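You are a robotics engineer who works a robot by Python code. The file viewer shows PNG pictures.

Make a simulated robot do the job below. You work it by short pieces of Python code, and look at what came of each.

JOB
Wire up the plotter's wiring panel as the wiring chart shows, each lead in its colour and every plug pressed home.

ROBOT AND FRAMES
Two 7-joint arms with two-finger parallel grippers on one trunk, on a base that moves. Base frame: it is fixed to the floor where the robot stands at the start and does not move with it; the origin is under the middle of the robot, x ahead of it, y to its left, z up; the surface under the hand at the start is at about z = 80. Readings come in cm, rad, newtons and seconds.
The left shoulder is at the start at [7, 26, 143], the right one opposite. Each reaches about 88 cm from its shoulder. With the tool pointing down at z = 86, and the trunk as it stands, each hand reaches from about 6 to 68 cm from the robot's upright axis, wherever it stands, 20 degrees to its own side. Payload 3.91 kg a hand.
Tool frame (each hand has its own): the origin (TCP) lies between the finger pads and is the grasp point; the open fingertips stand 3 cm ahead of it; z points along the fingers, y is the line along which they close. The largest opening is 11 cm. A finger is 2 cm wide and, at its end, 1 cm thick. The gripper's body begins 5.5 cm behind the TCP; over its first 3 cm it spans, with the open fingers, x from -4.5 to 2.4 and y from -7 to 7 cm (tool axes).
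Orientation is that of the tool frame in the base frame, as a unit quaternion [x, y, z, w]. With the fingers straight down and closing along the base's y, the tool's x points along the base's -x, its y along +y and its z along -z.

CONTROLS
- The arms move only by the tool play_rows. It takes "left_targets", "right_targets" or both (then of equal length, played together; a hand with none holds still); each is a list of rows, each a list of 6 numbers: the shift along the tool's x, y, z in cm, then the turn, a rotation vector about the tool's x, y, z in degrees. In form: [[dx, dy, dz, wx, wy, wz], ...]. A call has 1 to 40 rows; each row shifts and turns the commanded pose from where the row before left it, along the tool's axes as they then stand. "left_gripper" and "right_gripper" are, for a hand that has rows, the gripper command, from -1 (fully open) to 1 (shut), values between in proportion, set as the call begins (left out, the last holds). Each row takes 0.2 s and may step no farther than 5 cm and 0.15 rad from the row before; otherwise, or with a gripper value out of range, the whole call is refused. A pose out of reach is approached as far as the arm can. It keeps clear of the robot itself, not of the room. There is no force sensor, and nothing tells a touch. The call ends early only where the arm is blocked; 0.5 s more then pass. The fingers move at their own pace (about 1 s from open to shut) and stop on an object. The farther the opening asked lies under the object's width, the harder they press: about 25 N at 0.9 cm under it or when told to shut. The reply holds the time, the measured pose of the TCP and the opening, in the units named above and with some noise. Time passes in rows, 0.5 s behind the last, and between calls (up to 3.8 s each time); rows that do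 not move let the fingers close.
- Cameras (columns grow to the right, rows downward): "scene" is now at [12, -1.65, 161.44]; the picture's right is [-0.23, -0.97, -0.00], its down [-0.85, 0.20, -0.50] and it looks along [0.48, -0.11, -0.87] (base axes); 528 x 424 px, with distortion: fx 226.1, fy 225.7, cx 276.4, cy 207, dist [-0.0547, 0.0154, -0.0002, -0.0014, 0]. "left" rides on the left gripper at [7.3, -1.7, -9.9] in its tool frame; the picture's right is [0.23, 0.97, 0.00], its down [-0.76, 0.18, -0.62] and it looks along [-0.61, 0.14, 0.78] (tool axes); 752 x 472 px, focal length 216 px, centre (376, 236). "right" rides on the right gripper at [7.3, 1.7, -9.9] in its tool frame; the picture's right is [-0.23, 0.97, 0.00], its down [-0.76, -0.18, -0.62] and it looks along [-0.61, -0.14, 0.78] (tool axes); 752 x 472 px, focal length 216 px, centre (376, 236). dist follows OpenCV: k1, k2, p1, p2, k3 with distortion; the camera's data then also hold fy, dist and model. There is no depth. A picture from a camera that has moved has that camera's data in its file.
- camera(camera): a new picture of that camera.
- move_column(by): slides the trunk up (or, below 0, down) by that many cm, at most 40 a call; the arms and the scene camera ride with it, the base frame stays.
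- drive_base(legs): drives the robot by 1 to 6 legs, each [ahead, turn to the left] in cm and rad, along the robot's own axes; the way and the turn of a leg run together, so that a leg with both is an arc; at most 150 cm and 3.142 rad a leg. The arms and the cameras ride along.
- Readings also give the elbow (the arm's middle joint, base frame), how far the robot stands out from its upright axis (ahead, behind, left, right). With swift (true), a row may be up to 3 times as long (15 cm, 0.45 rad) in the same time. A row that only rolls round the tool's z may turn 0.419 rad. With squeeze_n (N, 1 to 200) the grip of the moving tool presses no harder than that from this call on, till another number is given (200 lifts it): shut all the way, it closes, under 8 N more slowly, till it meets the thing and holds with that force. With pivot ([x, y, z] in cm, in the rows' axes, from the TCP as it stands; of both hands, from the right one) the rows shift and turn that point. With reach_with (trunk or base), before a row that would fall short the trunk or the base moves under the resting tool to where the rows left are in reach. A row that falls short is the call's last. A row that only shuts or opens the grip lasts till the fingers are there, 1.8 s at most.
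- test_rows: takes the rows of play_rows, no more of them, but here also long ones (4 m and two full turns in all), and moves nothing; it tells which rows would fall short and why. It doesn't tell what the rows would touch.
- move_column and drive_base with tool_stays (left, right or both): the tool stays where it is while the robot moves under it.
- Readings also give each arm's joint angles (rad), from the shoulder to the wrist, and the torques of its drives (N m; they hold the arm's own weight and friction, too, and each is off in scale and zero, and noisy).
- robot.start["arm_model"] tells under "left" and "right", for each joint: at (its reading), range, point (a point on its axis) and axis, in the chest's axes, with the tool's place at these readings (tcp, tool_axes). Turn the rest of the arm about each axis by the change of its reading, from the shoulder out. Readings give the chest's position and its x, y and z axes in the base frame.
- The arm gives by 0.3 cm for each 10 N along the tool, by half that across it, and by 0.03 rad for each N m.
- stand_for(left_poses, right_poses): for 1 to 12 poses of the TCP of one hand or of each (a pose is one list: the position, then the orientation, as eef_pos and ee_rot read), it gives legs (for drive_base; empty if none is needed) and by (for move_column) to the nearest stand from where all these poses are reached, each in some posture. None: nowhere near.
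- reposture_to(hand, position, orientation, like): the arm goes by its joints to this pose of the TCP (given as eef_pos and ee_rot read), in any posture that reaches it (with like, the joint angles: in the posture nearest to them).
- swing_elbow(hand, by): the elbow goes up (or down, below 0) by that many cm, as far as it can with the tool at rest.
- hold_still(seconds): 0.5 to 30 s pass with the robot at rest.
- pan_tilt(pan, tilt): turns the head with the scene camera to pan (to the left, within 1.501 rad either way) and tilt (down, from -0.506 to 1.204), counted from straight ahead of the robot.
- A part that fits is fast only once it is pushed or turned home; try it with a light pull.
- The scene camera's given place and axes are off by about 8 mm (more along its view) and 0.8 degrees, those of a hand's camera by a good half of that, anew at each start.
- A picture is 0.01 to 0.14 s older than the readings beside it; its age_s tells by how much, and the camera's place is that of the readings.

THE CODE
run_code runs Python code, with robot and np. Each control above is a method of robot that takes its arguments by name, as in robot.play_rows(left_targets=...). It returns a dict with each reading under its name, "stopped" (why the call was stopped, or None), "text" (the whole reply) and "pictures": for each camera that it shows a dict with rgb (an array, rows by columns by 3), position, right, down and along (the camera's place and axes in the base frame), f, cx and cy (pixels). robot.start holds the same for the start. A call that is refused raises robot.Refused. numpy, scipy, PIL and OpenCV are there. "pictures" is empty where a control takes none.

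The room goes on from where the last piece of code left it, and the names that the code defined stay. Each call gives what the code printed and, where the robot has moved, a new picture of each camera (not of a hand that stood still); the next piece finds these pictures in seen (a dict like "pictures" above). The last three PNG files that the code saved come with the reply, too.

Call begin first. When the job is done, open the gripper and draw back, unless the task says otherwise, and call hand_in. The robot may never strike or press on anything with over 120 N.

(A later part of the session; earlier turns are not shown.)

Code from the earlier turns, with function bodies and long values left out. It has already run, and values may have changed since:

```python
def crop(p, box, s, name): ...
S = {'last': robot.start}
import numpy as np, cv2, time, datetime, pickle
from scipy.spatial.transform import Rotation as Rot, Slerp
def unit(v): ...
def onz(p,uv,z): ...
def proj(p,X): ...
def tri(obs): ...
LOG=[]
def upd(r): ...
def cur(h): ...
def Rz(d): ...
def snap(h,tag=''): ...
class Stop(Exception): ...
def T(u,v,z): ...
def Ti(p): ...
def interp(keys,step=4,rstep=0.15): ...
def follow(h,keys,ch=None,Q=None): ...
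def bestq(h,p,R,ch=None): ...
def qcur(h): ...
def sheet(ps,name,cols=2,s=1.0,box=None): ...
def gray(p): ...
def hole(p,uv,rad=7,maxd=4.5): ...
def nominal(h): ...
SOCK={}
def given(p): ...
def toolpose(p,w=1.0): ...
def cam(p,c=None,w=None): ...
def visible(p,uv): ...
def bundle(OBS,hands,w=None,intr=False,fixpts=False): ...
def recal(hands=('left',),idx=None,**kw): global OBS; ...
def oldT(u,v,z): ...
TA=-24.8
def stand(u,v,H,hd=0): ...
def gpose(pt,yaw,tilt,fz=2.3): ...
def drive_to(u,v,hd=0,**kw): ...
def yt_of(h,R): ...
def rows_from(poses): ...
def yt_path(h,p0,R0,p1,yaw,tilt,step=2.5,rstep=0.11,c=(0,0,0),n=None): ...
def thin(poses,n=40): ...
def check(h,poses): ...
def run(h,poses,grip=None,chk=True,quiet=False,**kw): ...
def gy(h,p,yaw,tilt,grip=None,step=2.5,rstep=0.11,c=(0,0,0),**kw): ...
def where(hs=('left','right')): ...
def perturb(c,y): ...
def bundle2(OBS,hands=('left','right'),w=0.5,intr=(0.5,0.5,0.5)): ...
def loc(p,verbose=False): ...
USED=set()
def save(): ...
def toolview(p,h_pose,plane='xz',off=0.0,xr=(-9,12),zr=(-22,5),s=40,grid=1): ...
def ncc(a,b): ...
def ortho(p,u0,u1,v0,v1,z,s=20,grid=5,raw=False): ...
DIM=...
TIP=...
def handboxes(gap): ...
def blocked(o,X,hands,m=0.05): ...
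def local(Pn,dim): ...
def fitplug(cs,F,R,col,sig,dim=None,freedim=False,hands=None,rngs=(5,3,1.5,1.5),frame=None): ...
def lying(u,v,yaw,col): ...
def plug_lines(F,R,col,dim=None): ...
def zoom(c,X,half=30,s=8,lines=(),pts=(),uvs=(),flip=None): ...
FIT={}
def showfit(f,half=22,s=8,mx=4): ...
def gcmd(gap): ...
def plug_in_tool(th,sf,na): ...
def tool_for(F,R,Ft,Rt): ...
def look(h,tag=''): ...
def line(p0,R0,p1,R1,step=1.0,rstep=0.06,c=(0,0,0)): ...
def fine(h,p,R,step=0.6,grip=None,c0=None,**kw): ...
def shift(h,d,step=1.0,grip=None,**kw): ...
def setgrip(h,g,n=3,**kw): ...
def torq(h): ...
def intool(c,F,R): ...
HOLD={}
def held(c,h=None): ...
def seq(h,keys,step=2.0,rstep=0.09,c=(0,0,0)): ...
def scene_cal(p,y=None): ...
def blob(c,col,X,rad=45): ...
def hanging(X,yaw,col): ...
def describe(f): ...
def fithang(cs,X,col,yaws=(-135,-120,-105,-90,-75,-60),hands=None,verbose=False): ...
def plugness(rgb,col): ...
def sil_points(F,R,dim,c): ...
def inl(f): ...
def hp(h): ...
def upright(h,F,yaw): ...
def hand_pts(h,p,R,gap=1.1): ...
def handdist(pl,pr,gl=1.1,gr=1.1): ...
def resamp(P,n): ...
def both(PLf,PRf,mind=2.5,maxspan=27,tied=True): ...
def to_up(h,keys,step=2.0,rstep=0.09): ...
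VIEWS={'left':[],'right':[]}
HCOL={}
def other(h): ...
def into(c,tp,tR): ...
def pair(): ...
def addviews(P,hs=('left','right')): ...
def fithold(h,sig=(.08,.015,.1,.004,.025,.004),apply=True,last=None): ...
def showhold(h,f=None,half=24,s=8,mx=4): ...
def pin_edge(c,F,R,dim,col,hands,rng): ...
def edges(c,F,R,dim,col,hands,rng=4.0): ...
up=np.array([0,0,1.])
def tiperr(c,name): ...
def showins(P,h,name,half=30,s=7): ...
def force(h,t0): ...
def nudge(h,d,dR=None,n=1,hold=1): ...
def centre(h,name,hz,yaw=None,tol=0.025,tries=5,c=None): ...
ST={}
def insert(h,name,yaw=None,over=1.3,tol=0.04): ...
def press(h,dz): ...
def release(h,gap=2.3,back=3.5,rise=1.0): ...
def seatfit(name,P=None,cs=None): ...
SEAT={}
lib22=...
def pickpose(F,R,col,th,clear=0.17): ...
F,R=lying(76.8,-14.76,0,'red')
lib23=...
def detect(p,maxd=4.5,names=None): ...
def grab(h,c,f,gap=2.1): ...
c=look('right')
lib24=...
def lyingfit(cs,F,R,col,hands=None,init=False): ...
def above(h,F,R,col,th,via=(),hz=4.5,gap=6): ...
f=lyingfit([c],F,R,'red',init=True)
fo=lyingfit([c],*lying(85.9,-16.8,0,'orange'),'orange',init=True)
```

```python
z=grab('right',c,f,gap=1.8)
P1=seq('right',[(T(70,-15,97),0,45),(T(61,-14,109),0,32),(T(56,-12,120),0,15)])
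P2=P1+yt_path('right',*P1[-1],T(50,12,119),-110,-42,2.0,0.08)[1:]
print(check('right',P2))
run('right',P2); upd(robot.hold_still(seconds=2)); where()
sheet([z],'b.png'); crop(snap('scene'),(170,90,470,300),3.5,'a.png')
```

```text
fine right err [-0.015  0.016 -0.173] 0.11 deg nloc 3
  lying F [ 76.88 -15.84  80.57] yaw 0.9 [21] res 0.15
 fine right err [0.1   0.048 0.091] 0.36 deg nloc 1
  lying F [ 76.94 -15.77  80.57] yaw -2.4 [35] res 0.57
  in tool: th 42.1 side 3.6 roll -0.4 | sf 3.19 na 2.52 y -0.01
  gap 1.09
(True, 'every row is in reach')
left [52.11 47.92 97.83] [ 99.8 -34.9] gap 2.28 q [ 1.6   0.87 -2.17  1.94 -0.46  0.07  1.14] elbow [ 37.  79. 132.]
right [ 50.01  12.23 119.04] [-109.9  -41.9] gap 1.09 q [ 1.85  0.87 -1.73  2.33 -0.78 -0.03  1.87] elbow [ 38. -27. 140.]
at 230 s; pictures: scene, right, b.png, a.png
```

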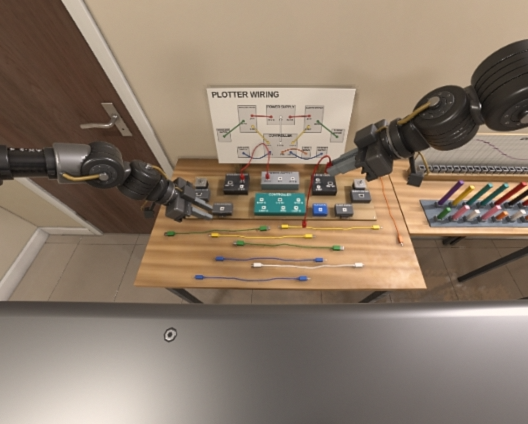

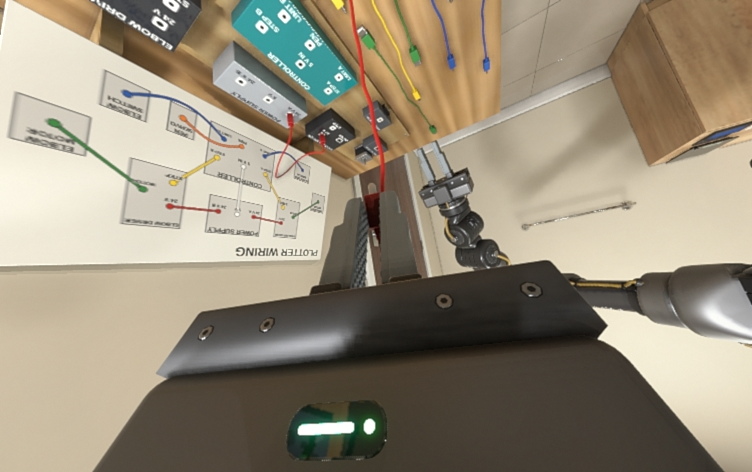

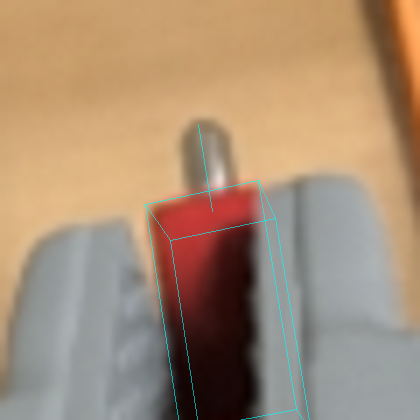

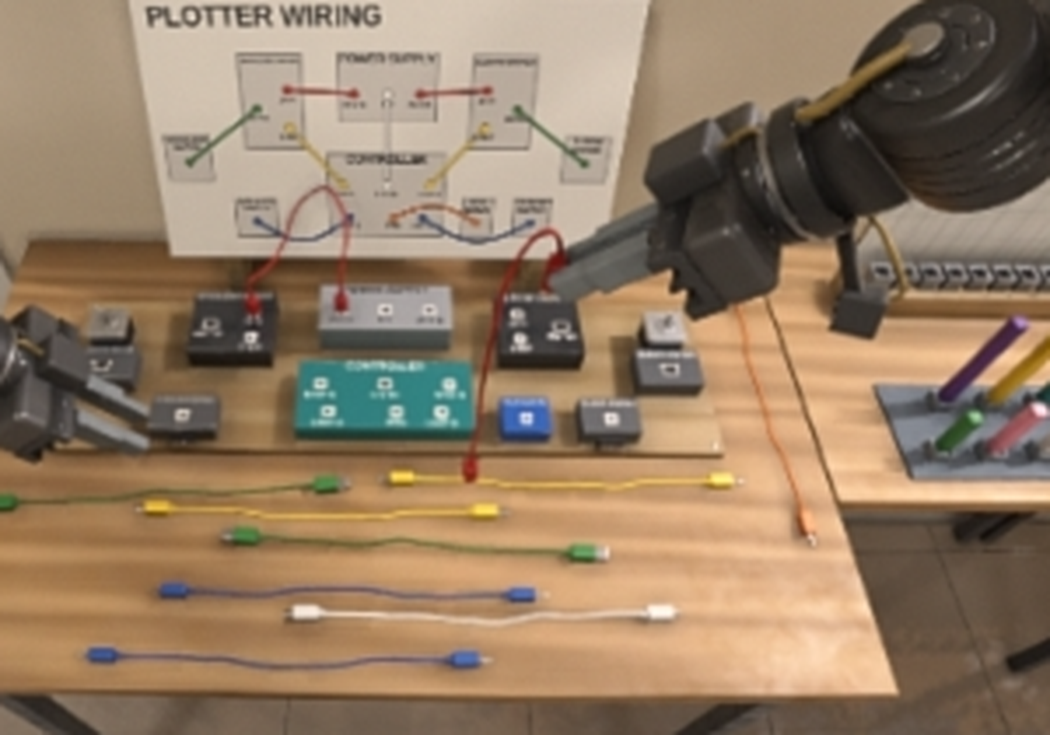

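```python
lib25 = r'''
def hd(yaw): return Rz(TA+yaw)[:,0]
def spot(h,col,X=None,yaws=None,th=35):
    """hand h finds the plug hanging from the other hand"""
    sgn=1 if h=='left' else -1; Fa,Ra=hp(other(h))
    if X is None: X=Fa+3.7*Ra[:,2]-24.6*up
    yaws=yaws or (sgn*135,sgn*90); cs=[]; bs=[]
    for yw in yaws:
        gy(h,X+7*hd(yw)+4.5*up,yw,-th,grip=gcmd(7)); upd(robot.hold_still(seconds=0.5)); c=look(h); b=blob(c,col,X,rad=60); cs.append(c); bs.append(b)
    if any(b is None for b in bs): raise Stop('plug not seen %s'%bs)
    X,e=tri(list(zip(cs,bs))); print('  hanging at',Ti(X).round(2),np.round(e,1))
    ys=np.arange(45,136,15)*sgn if col!='green' else np.arange(0,180,15)*sgn
    f=fithang(cs,X,col,yaws=ys); describe(f); f['cs']=cs; return f
def turnface(f,yaw):
    """the same plug, axes relabelled so that its face yaw is nearest to yaw"""
    R=f['R']; best=None
    for k in ((0,2) if f['col']=='green' else range(4)):
        Rk=R@Rot.from_euler('x',90*k,degrees=True).as_matrix(); s=-Rk[:,2]@hd(yaw)
        if best is None or s>best[0]: best=(s,Rk)
    f['R']=best[1]; return f
def closein(h,f,th=35,na=1.62,gap=3.0):
    t=np.radians(th); sf=1.05*np.sin(t)+3.05*np.cos(t)+0.3; Ft,Rt=plug_in_tool(th,sf,na); col=f['col']; cs=list(f['cs'])
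    pg,Rg=tool_for(f['F'],f['R'],Ft,Rt); y,tl=yt_of(h,Rg); P=yt_path(h,*cur(h),pg-4*f['R'][:,2],y,tl,1.5,0.09); P[-1]=(P[-1][0],Rg)
    run(h,P,grip=gcmd(gap)); c=look(h); cs.append(c)
    g=fitplug(cs,f['F'],f['R'],col,[.5,.5,.5,.3,.15,.15],rngs=(3,2,1.5)); describe(g); pg,Rg=tool_for(g['F'],g['R'],Ft,Rt)
    c=fine(h,pg,Rg,step=0.8,c0=c); cs.append(c)
    g=fitplug(cs,g['F'],g['R'],col,[.5,.5,.5,.3,.15,.15],rngs=(3,2,1.5)); describe(g); F1,R1=intool(c,g['F'],g['R']); g['cs']=cs
    th=np.degrees(np.arctan2(R1[0,0],R1[2,0])); _,Rt=plug_in_tool(th,0,0); HOLD[h]=plug_in_tool(th,F1@Rt[:,0],F1@Rt[:,2]); HCOL[h]=col; VIEWS[h]=[]
    g['y']=F1[1]; return g
def shut(h):
    col=HCOL[h]; setgrip(h,gcmd(DIM[col][1]+0.45),3); r=setgrip(h,1,4); gap=r[h+'_finger_gap']; print('  gap',gap)
    c=look(h); F,R=held(c); return zoom(c,F-R[:,0]*0.5,24,8,plug_lines(F,R,col))
def measure(u=57,v=25,z=95):
    both(to_up('left',[(T(u,v+5,z+2),135)]),to_up('right',[(T(u,v-5,z),-135)])); addviews(pair())
    both(to_up('left',[(T(u,v+3.3,z-1),135)]),to_up('right',[(T(u,v-3.3,z-1),-135)])); P=pair(); addviews(P); print('  nloc',P['left']['nloc'],P['right']['nloc'])
    fl=fithold('left'); fr=fithold('right'); return showhold('left',fl)+showhold('right',fr)
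'''
open('lib25.py','w').write(lib25); exec(lib25)
f=spot('left','red'); f=turnface(f,90); describe(f)
g=closein('left',f)
sheet(showfit(g,26,7),'a.png',4)
```

```text
hanging at [51.32 17.9  90.99] [0.9 0.9]
  F [51.33 17.74 89.91] lean U -0.2 V -3.7 face yaw 98.4 n [33, 27] res 0.12 sd [0.02 0.02 0.03] [1.1 1.7 0.8]
  F [51.33 17.74 89.91] lean U -0.2 V -3.7 face yaw 98.4 n [33, 27] res 0.12 sd [0.02 0.02 0.03] [1.1 1.7 0.8]
  F [51.35 17.72 89.91] lean U 0.2 V -4.0 face yaw 100.8 n [32, 25, 29] res 0.21 sd [0.02 0.01 0.04] [0.8 1.7 0.7]
 fine left err [ 0.11  -0.042  0.043] 0.20 deg nloc 6
  F [51.37 17.72 89.89] lean U 0.7 V -3.8 face yaw 101.7 n [33, 26, 29, 37] res 0.16 sd [0.02 0.01 0.04] [0.5 1.8 0.5]
  in tool: th 35.1 side 0.4 roll 1.0 | sf 3.46 na 1.56 y -0.09
at 238 s; pictures: scene, left, a.png
```

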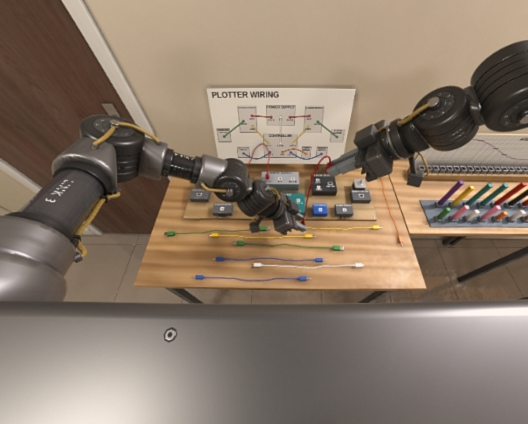

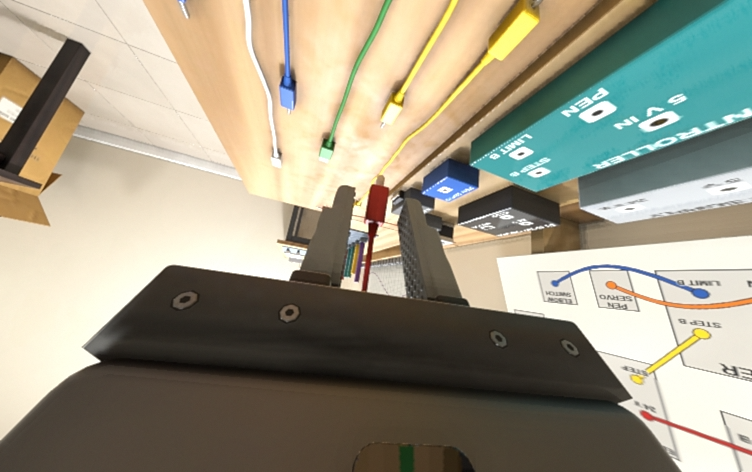

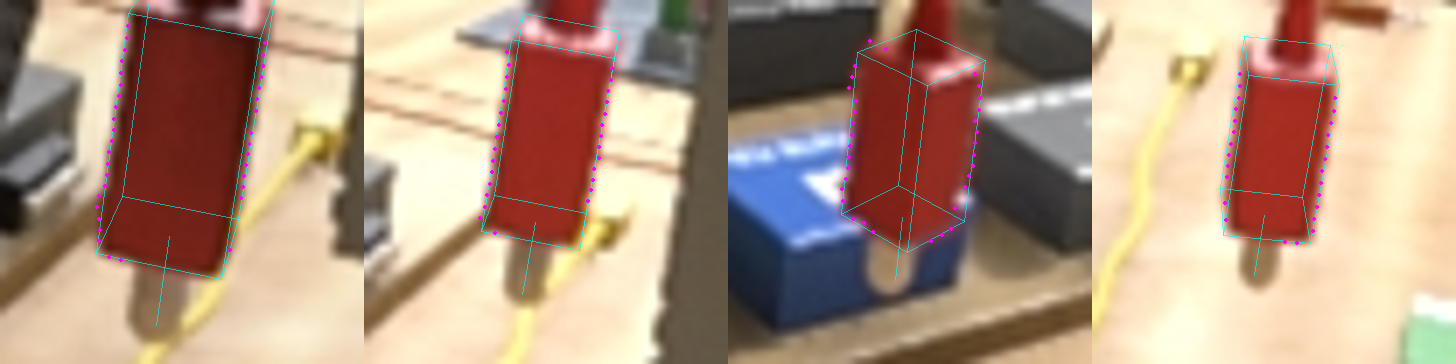

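```python
z=shut('left'); zs=measure(57,20,95)
both(to_up('left',[(T(66,21,92),155),(SOCK['PS_B']+2.5*up,155)]),to_up('right',[(T(66,10,92),-122),(SOCK['ED_24']+2.5*up,-122)]))
where(); P=pair(); tiperr(P['left'],'PS_B'); tiperr(P['right'],'ED_24')
sheet(zs,'a.png',3); sheet(showins(P,'left','PS_B')+showins(P,'right','ED_24'),'b.png',4)
```

```text
gap 1.1
  hands at least 6.4 cm apart
  hands at least 3.3 cm apart
  nloc 11 10
  in tool: th 36.7 side -0.0 roll -0.0 | sf 3.40 na 1.60 y 0.00
   n [19, 12, 15] res 0.37 sd [0.02  0.008 0.012] 0.8
  in tool: th 41.3 side -0.0 roll -0.0 | sf 3.20 na 2.52 y 0.00
   n [21, 32, 14] res 0.27 sd [0.018 0.008 0.009] 0.5
  hands at least 3.3 cm apart
left [73.7  20.81 91.19] [154.6 -36.4] gap 1.1 q [ 1.32 -0.09 -1.96  0.89 -0.59 -0.31  2.08] elbow [ 48.  45. 123.]
right [74.3   7.84 90.13] [-122.2  -41.7] gap 1.09 q [ 1.27  0.48 -1.9   1.05 -0.35  0.24  1.27] elbow [ 46. -15. 122.]
  left tip-socket U -0.035 V 0.075 z 1.493 | lean -0.2 0.2 | nloc 6
  right tip-socket U -0.030 V 0.015 z 1.536 | lean 0.3 0.3 | nloc 8
at 248 s; pictures: scene, right, left, a.png, b.png
```

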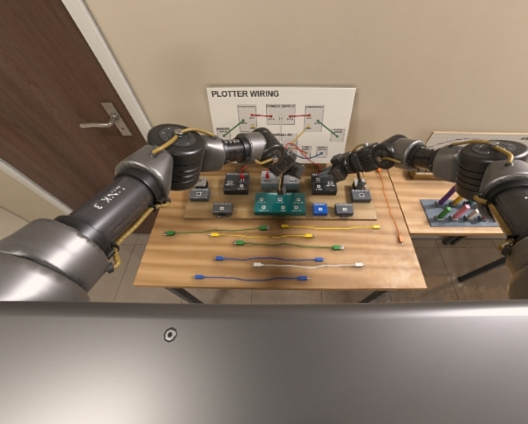

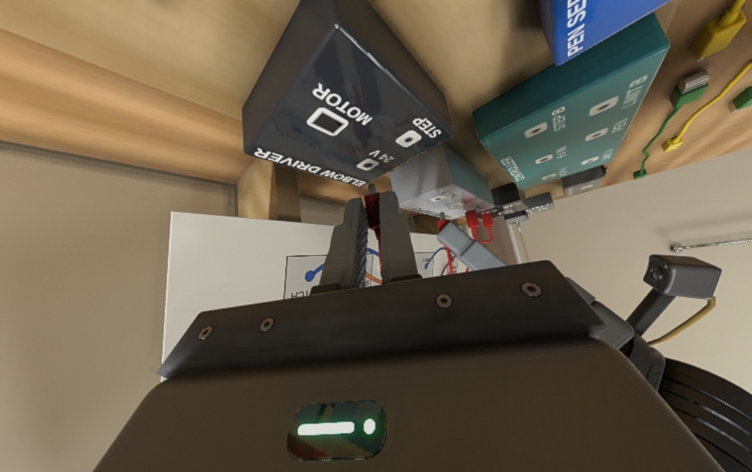

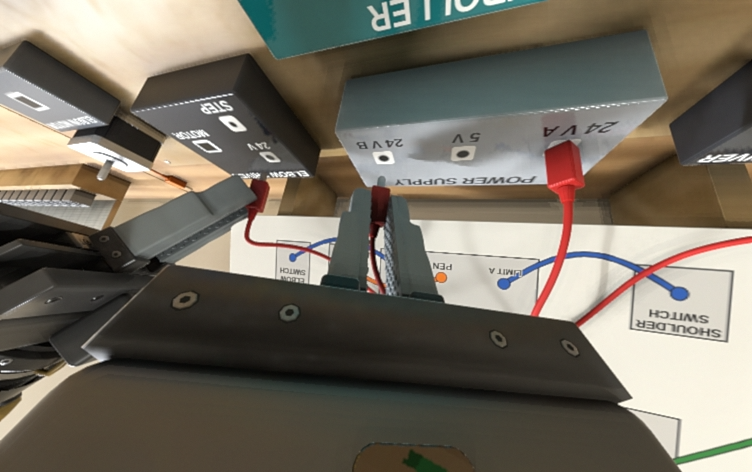

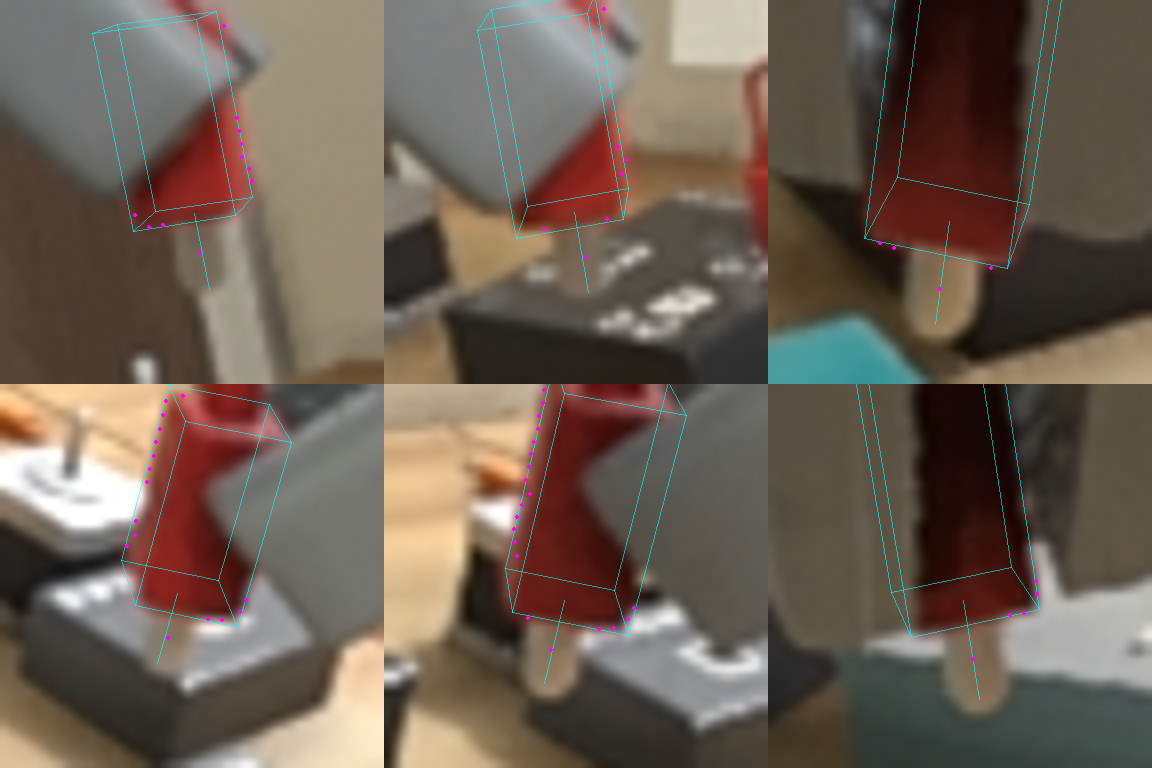

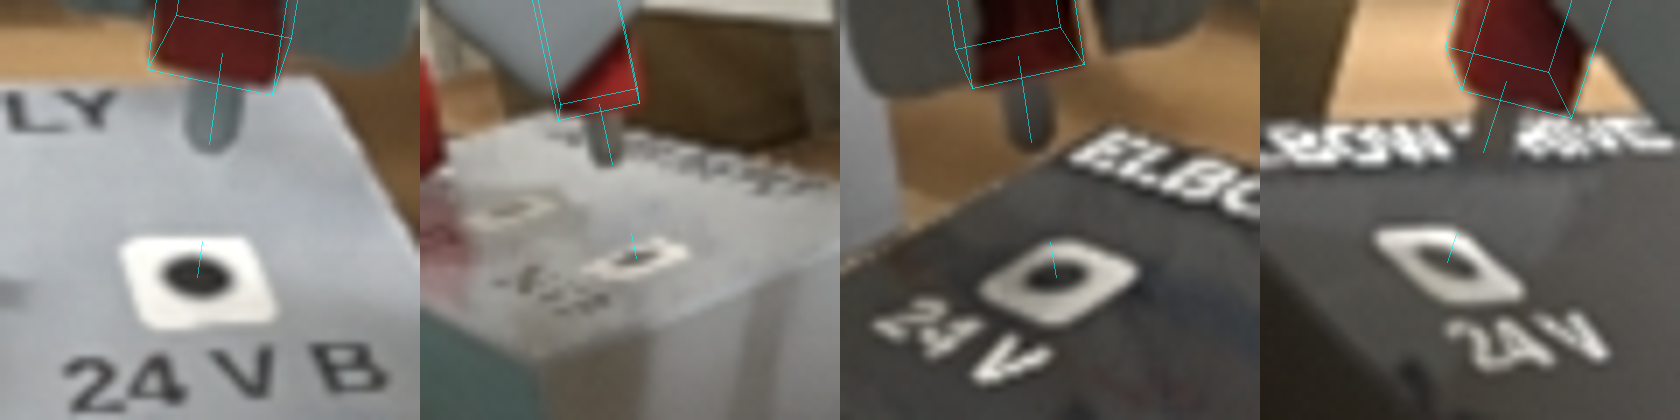

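```python
addviews(P); fithold('left'); fithold('right')
ok=insert('right','ED_24'); print(ok); P=pair(); z=showins(P,'right','ED_24',24,8)
if ok:
    release('right'); z+=seatfit('ED_24')
    ok=insert('left','PS_B'); print(ok); P=pair(); z+=showins(P,'left','PS_B',24,8)
    if ok: release('left'); z+=seatfit('PS_B')
sheet(z,'a.png',4)
```

```text
in tool: th 37.5 side -0.1 roll 0.0 | sf 3.34 na 1.65 y -0.01
   n [20, 13, 13, 12] res 0.19 sd [0.014 0.009 0.01 ] 0.6
  in tool: th 41.8 side -0.1 roll -0.1 | sf 3.19 na 2.52 y -0.01
   n [23, 31, 38, 10] res 0.28 sd [0.015 0.011 0.007] 0.3
  right tip-socket U -0.035 V -0.018 z 1.522 | lean 0.1 -0.2 | nloc 8
  right tip-socket U -0.066 V -0.085 z 0.302 | lean -0.4 -0.2 | nloc 6
  right tip-socket U 0.041 V 0.018 z 0.331 | lean 0.2 -0.1 | nloc 7
  right tip-socket U 0.030 V 0.015 z 0.326 | lean 0.2 -0.1 | nloc 7
  cmd -0.55 [-2.  -1.4  6.4]  right tip-socket U 0.024 V 0.036 z -0.249 | lean 0.3 0.6 | nloc 4
  cmd -1.45 [-0.8  1.9 11. ]  right tip-socket U 0.023 V 0.029 z -0.923 | lean 0.3 0.9 | nloc 4
  cmd -2.25 [ 0.1  2.  22.6]  right tip-socket U 0.028 V 0.021 z -0.921 | lean 1.0 1.4 | nloc 3
True
  unloaded [2.2 0.8 2. ]
  ED_24 face above socket 0.079 +- 0.021 [36, 30]
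  left tip-socket U -0.068 V 0.017 z 1.501 | lean -0.9 0.5 | nloc 5
  left tip-socket U 0.012 V -0.099 z 0.229 | lean -0.2 0.0 | nloc 3
  left tip-socket U 0.040 V 0.010 z 0.298 | lean 0.3 0.1 | nloc 3
  left tip-socket U -0.122 V 0.002 z 0.360 | lean -0.2 0.1 | nloc 3
  left tip-socket U 0.021 V -0.031 z 0.313 | lean -0.2 0.1 | nloc 3
  cmd -0.55 [ 0.2 -2.   4. ]  left tip-socket U 0.017 V -0.022 z -0.275 | lean 0.6 -0.2 | nloc 3
  cmd -1.45 [ 2.  -1.6  9.4]  left tip-socket U 0.021 V -0.022 z -0.883 | lean 1.0 -0.4 | nloc 3
  cmd -2.25 [ 0.6  1.6 21.9]  left tip-socket U 0.056 V -0.028 z -0.909 | lean 1.4 -0.7 | nloc 3
True
  unloaded [ 0.8 -1.9  1.5]
  PS_B face above socket 0.090 +- 0.029 [34, 21]
at 268 s; pictures: scene, right, left, a.png
```

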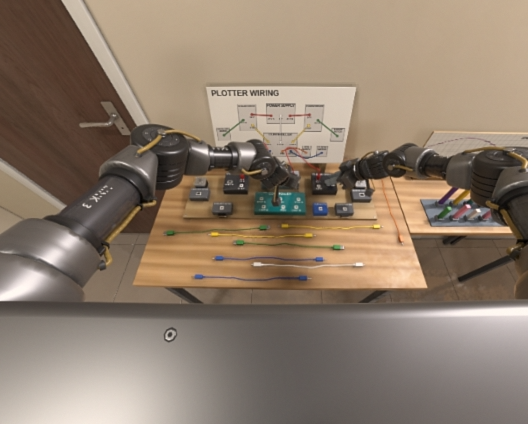

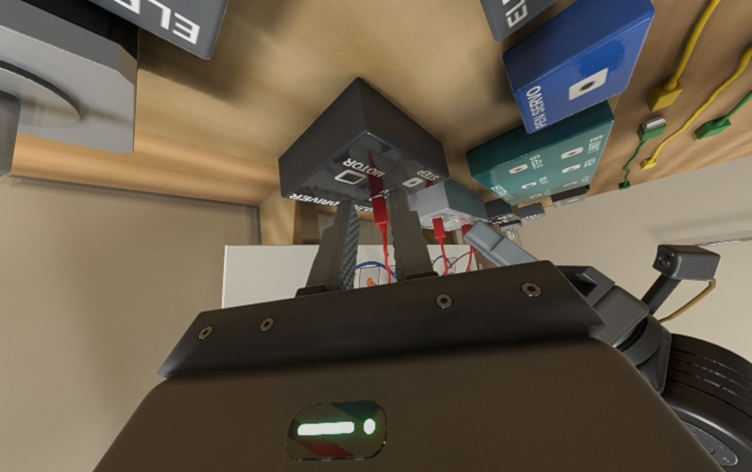

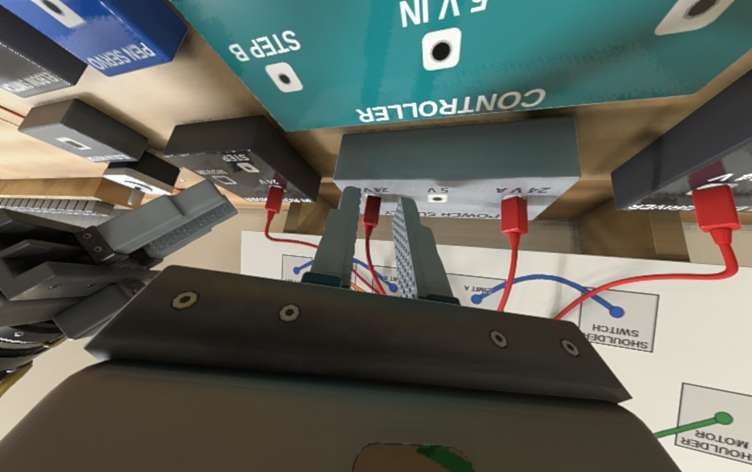

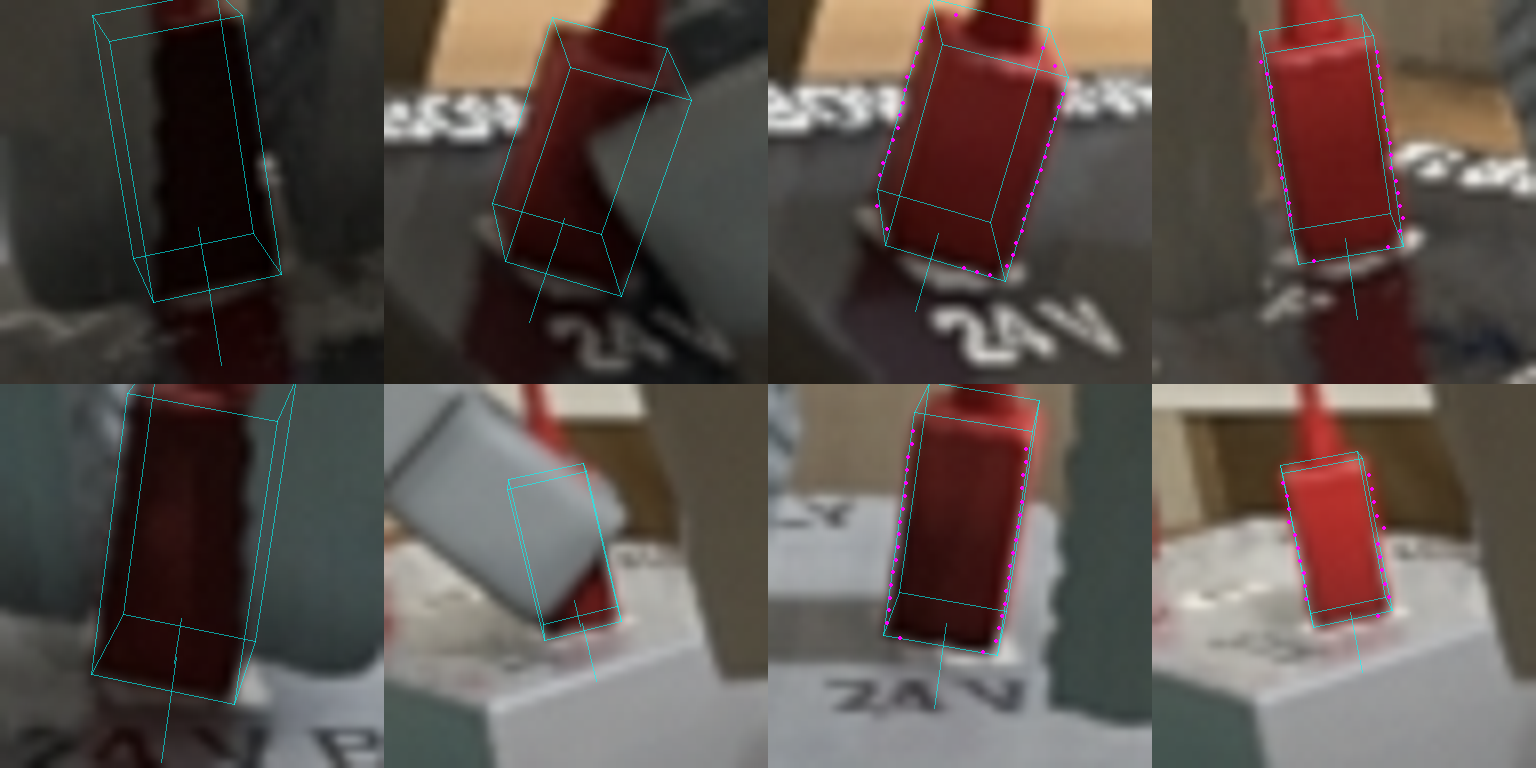

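```python
shift('right',(-2,-1,6),1.5); shift('left',(-8,4,5),1.5)
def pix(i,uv): return (loc(LOG[i]),uv)
print('shaft L',Ti(tri([pix(9,(256,37)),pix(11,(128,214)),pix(10,(404,2))])[0]))
print('motor R',Ti(tri([pix(22,(437,96)),pix(23,(688,20))])[0]))
for i,z in ((33,83.8),(23,83.8)): pass
sheet([ortho(LOG[32],56,82,22,64,83.8,s=20,grid=2),ortho(LOG[22],56,82,-14,28,83.8,s=20,grid=2)],'a.png',2)
```

```text
shaft L [73.541 56.681 87.321]
motor R [73.693 -6.455 87.518]
at 271 s; pictures: scene, right, left, a.png
```

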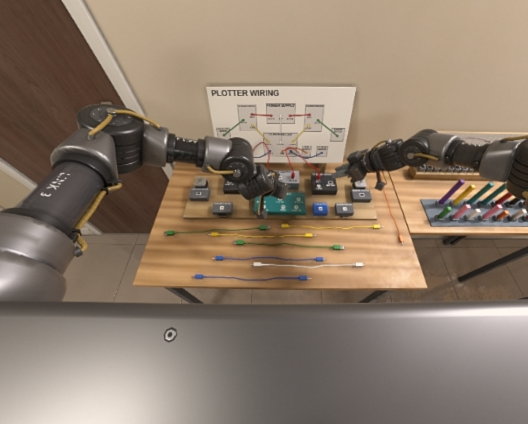

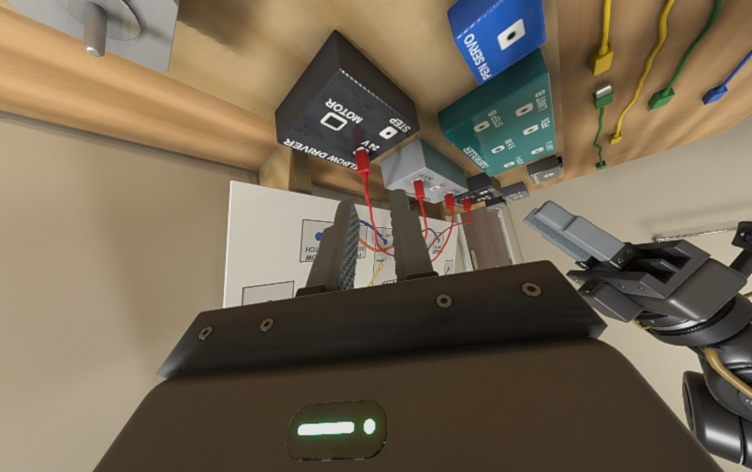

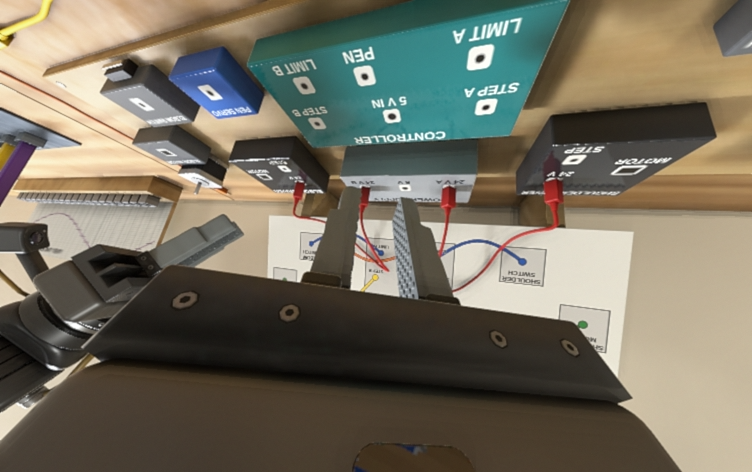

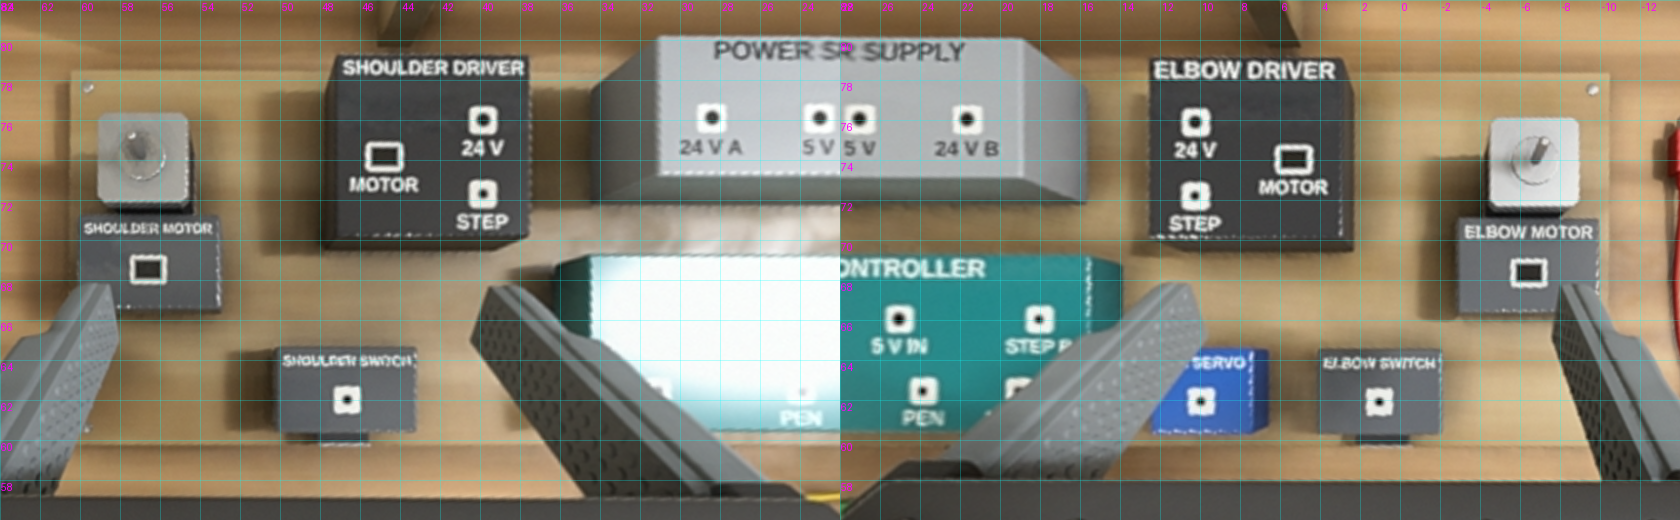

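```python
lib26 = r'''
OB=dict(table=(34.3,92,-20.5,72.4,76,80),panel=(58.4,80,-11.5,61.7,80,81.1),ctrl=(60.5,69.2,15.6,34.6,80,83.8),ps=(72.5,79.2,17.5,32.6,80,85.4),sd=(70,78.8,38,47.2,80,84.4),ed=(70,78.8,2.9,12.2,80,84.4),
 sm=(66.4,71.2,53.1,60.1,80,83.8),em=(66.3,71.1,-10,-2.9,80,83.8),motL=(71.4,75.9,54.4,58.9,80,85.6),motR=(71.4,75.9,-8.7,-4.2,80,85.6),shL=(73.1,74,56.2,57.1,80,87.7),shR=(73.2,74.1,-6.9,-6,80,87.7),
 ss=(59.4,64.6,43.1,50.1,80,83.6),es=(59.4,64.6,-2.1,4.1,80,83.6),pen=(60.3,64.6,7.6,12.5,80,83.6),chart=(79.5,92,-0.5,50.5,86,125),wall=(91,99,-60,100,0,200),bench=(52,92,-90,-27,76,100))
def clear(h,poses,gap=None,skip=()):
    gap=S['last'][h+'_finger_gap'] if gap is None else gap; L=hand_pts(h,np.zeros(3),np.eye(3),gap); ob=dict(OB)
    for n in USED:
        u,v,z=Ti(SOCK[n]); ob['plug '+n]=(u-.6,u+.6,v-.6,v+.6,z,z+3.6)
    names=[n for n in ob if n not in skip]; B=np.array([ob[n] for n in names]); lo,hi=B[:,::2],B[:,1::2]; best=(99,None,None)
    for k,(p,R) in enumerate(poses):
        P=Ti(L@R.T+p)[:,None]; q=np.maximum(lo-P,P-hi); d=(np.linalg.norm(np.maximum(q,0),axis=2)+np.minimum(q.max(2),0)).min(0); j=int(np.argmin(d))
        if d[j]<best[0]: best=(round(float(d[j]),2),names[j],k)
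    return best
if '_run' not in globals(): _run=run; _both=both
def run(h,poses,grip=None,margin=0.0,skip=(),**kw):
    g=None if grip is None else max((1-grip)*5.5,0)
    d=clear(h,poses[1:],g,skip)
    if d[0]<margin: raise Stop('clearance %s'%(d,))
    return _run(h,poses,grip,**kw)
def both(A,B,margin=0.5,**kw):
    for h,P in (('left',A),('right',B)):
        d=clear(h,P[1:])
        if d[0]<margin: raise Stop('%s clearance %s'%(h,d))
    return _both(A,B,**kw)
def release(h,gap=2.3,back=3.5,rise=1.0):
    s=ST[h]; name=s['name']; nudge(h,(0,0,s['e'][2]-s['z']+0.05),n=3); print('  unloaded',force(h,s['t0']).round(1))
    c=look(h); F,R=held(c); SEAT[name]=dict(R=R.copy(),col=HCOL[h]); USED.add(name)
    setgrip(h,gcmd(gap+DIM[HCOL[h]][1]-1.14),3); p,Rr=cur(h)
    run(h,line(p,Rr,p+0.3*up,Rr,0.4)+line(p+0.3*up,Rr,p-R[:,2]*back+up*rise,Rr,1.0)[1:],skip=('plug '+name,))
    VIEWS[h]=[]
'''
open('lib26.py','w').write(lib26); exec(lib26)
gy('left',T(52,52,99),100,-35)
F,R=lying(41.49,33.6,90.5,'white')
c,f=above('right',F,R,'white',40,via=[(T(56,4,99),-100,-30),(T(48,18,98),0,20)])
where()
sheet([ortho(LOG[-1],36,48,24,38,80.6,s=40,grid=1)]+showfit(f),'a.png',3)
```

```text
lying F [41.43 33.56 80.57] yaw 90.7 [29] res 0.13
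left [51.82 51.95 99.13] [100.5 -34.7] gap 2.28 q [ 1.67  0.98 -2.17  1.96 -0.53  0.14  1.1 ] elbow [ 34.  82. 133.]
right [41.43 30.29 87.51] [90.4 49.7] gap 6.01 q [ 1.2   0.31 -2.18  1.85 -0.04 -0.27 -2.03] elbow [ 46. -10. 117.]
at 284 s; pictures: scene, right, left, a.png
```

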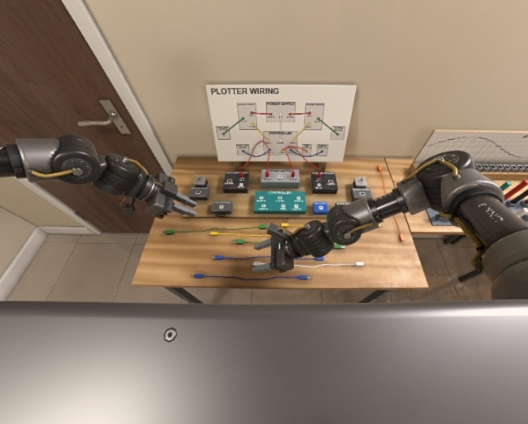

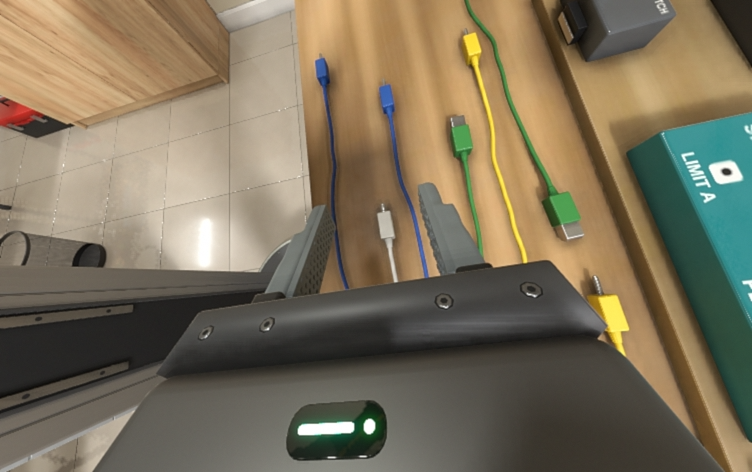

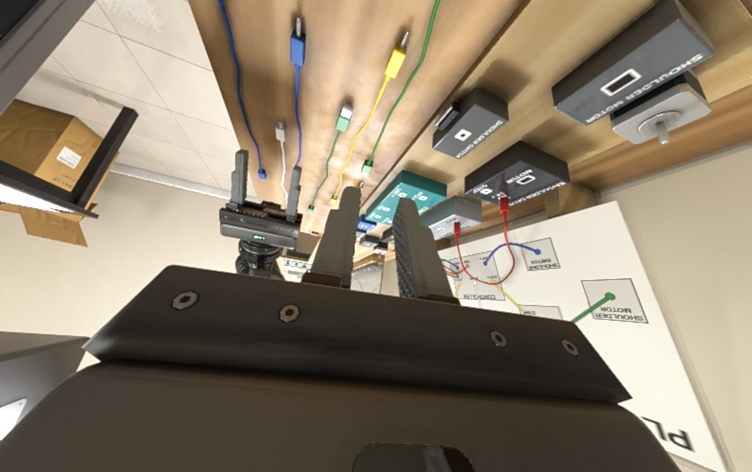

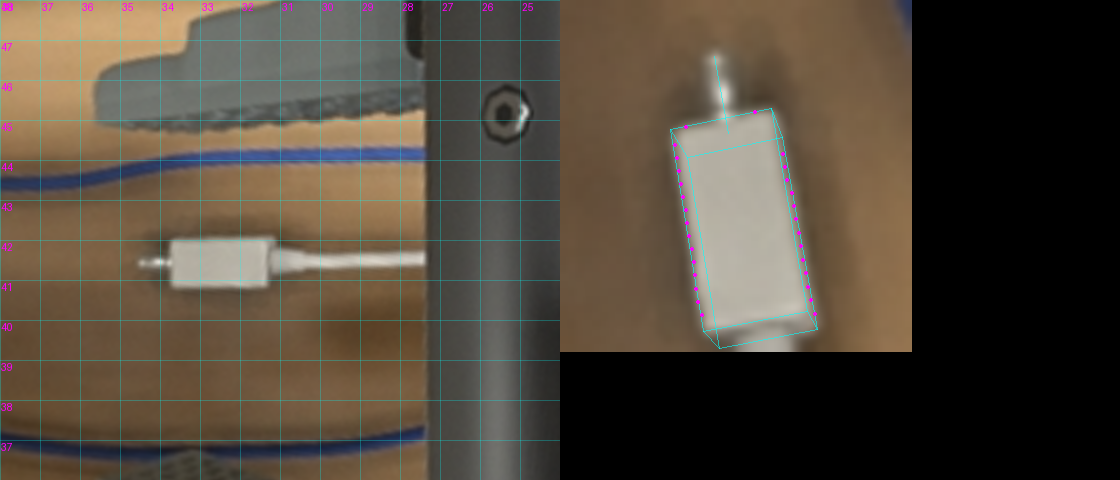

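```python
lib27 = r'''
def grab(h,c,f,gap=2.1):
    col,th=f['col'],f['th']; pg,Rg,Ft,Rt=pickpose(f['F'],f['R'],col,th)
    def refit(c,f):
        g=fitplug([c],f['F'],f['R'],col,[.1,.1,.01,.005,.005,.01],rngs=(3,2,1.5))
        if g is None or g['rms']>0.45: print('  (refit not used)'); return f
        print('  refit',g['x'][:2].round(2),g['n'],round(g['rms'],2)); return g
    setgrip(h,gcmd(gap+DIM[col][1]-1.14),3)
    c=fine(h,pg+0.9*up,Rg,step=1.0,c0=c); f=refit(c,f); pg,Rg,Ft,Rt=pickpose(f['F'],f['R'],col,th)
    c=fine(h,pg,Rg,step=0.4,c0=c,margin=-0.05); g=refit(c,f); F1,R1=intool(c,g['F'],g['R'])
    r=setgrip(h,1,4); gap=r[h+'_finger_gap']; print('  gap',gap)
    HOLD[h]=plug_in_tool(th,F1@Rt[:,0],F1@Rt[:,2]); HCOL[h]=col; VIEWS[h]=[]
    if abs(gap-DIM[col][1]+0.05)>0.15: raise Stop('odd gap')
    shift(h,(0,0,3)); c=look(h); F,R=held(c); return zoom(c,F,30,7,plug_lines(F,R,col))
def hang(h,th=40,end=None,keys=None,run_=True):
    """peel the lead off along its own line, then turn the plug tip-down"""
    sg=1 if h=='left' else -1; p,R=cur(h); u,v,z=Ti(p); yw,tl=yt_of(h,R); b=Ti(-hd(yw))
    keys=keys or [(T(u+b[0]*4.5,v+b[1]*4.5,98),yw,tl),(T(u+b[0]*12,v+b[1]*12,109),yw,tl),(T(u+b[0]*18,v+b[1]*18,119),yw,tl-5)]
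    P=seq(h,keys); P+=yt_path(h,*P[-1],T(*(end or (49,25+sg*13,119))),sg*110,-th,2.0,0.08)[1:]
    if not run_: return P
    run(h,P); upd(robot.hold_still(seconds=2)); where()
def scn(box=(130,90,430,300),s=3.5,name='a.png'): crop(snap('scene'),box,s,name)
'''
open('lib27.py','w').write(lib27); exec(lib27)
z=grab('right',c,f); hang('right'); sheet([z],'b.png')
```

```text
fine right err [ 0.087 -0.002  0.011] 0.30 deg nloc 0
  refit [0.   0.04] [22] 0.11
 fine right err [-0.021  0.055  0.034] 0.41 deg nloc 0
  refit [ 0.07 -0.04] [27] 0.17
  in tool: th 39.9 side -0.7 roll -0.2 | sf 3.29 na 2.40 y -0.04
  gap 1.12
Traceback (most recent call last):
  File "code65", line 26, in <module>
    z=grab('right',c,f); hang('right'); sheet([z],'b.png')
                         ~~~~^^^^^^^^^
Stop: right hand would fall short: row 14, 15, 16, 17, 18, 19, 20 (row 14: joint 3, 4 at its end (1 is at the shoulder); short by 0.2 cm and 0.052 rad; another posture of the arm reaches the last pose; with reach_with the robot looks for a place from which the rows are in reach)
at 290 s; pictures: scene, right
```

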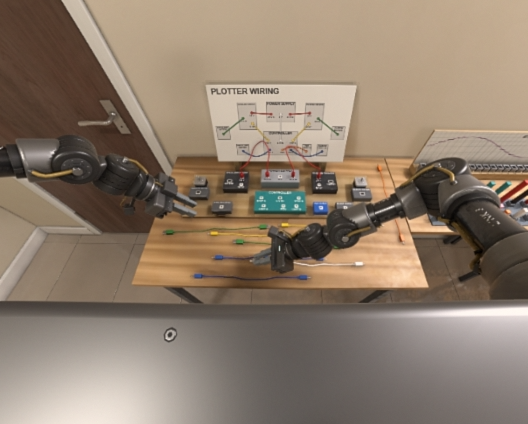

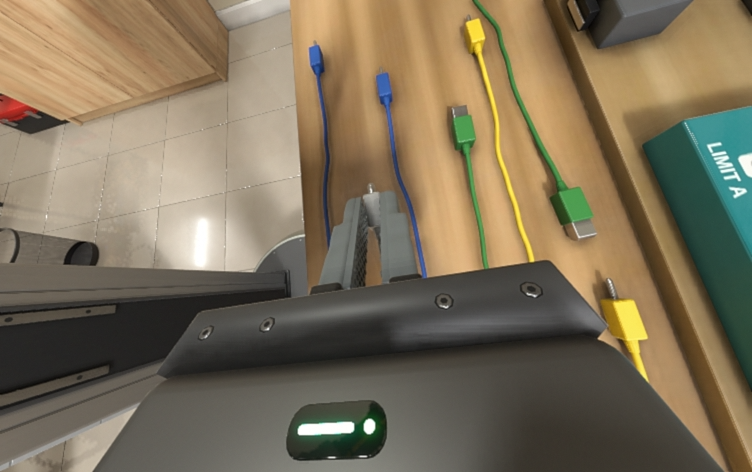

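```python
hang('right',keys=[(T(42,26,98),90,50),(T(44.5,18,109),90,48),(T(49,13,119),85,42)])
f=spot('left','white'); f=turnface(f,90); sheet(showfit(f,26,9),'a.png',4)
```

```text
left [51.82 51.96 99.12] [100.5 -34.9] gap 2.28 q [ 1.68  0.98 -2.17  1.97 -0.53  0.15  1.1 ] elbow [ 34.  82. 133.]
right [ 49.08  12.2  119.21] [-109.9  -39.8] gap 1.12 q [ 2.07  0.82 -1.95  2.35 -0.67  0.    1.94] elbow [ 38. -26. 145.]
  hanging at [50.77 17.52 91.07] [0.2 0.2]
  F [50.72 17.87 89.89] lean U -0.7 V 1.4 face yaw 75.5 n [24, 22] res 0.14 sd [0.03 0.02 0.04] [1.6 1.6 1.1]
at 313 s; pictures: scene, right, left, a.png
```

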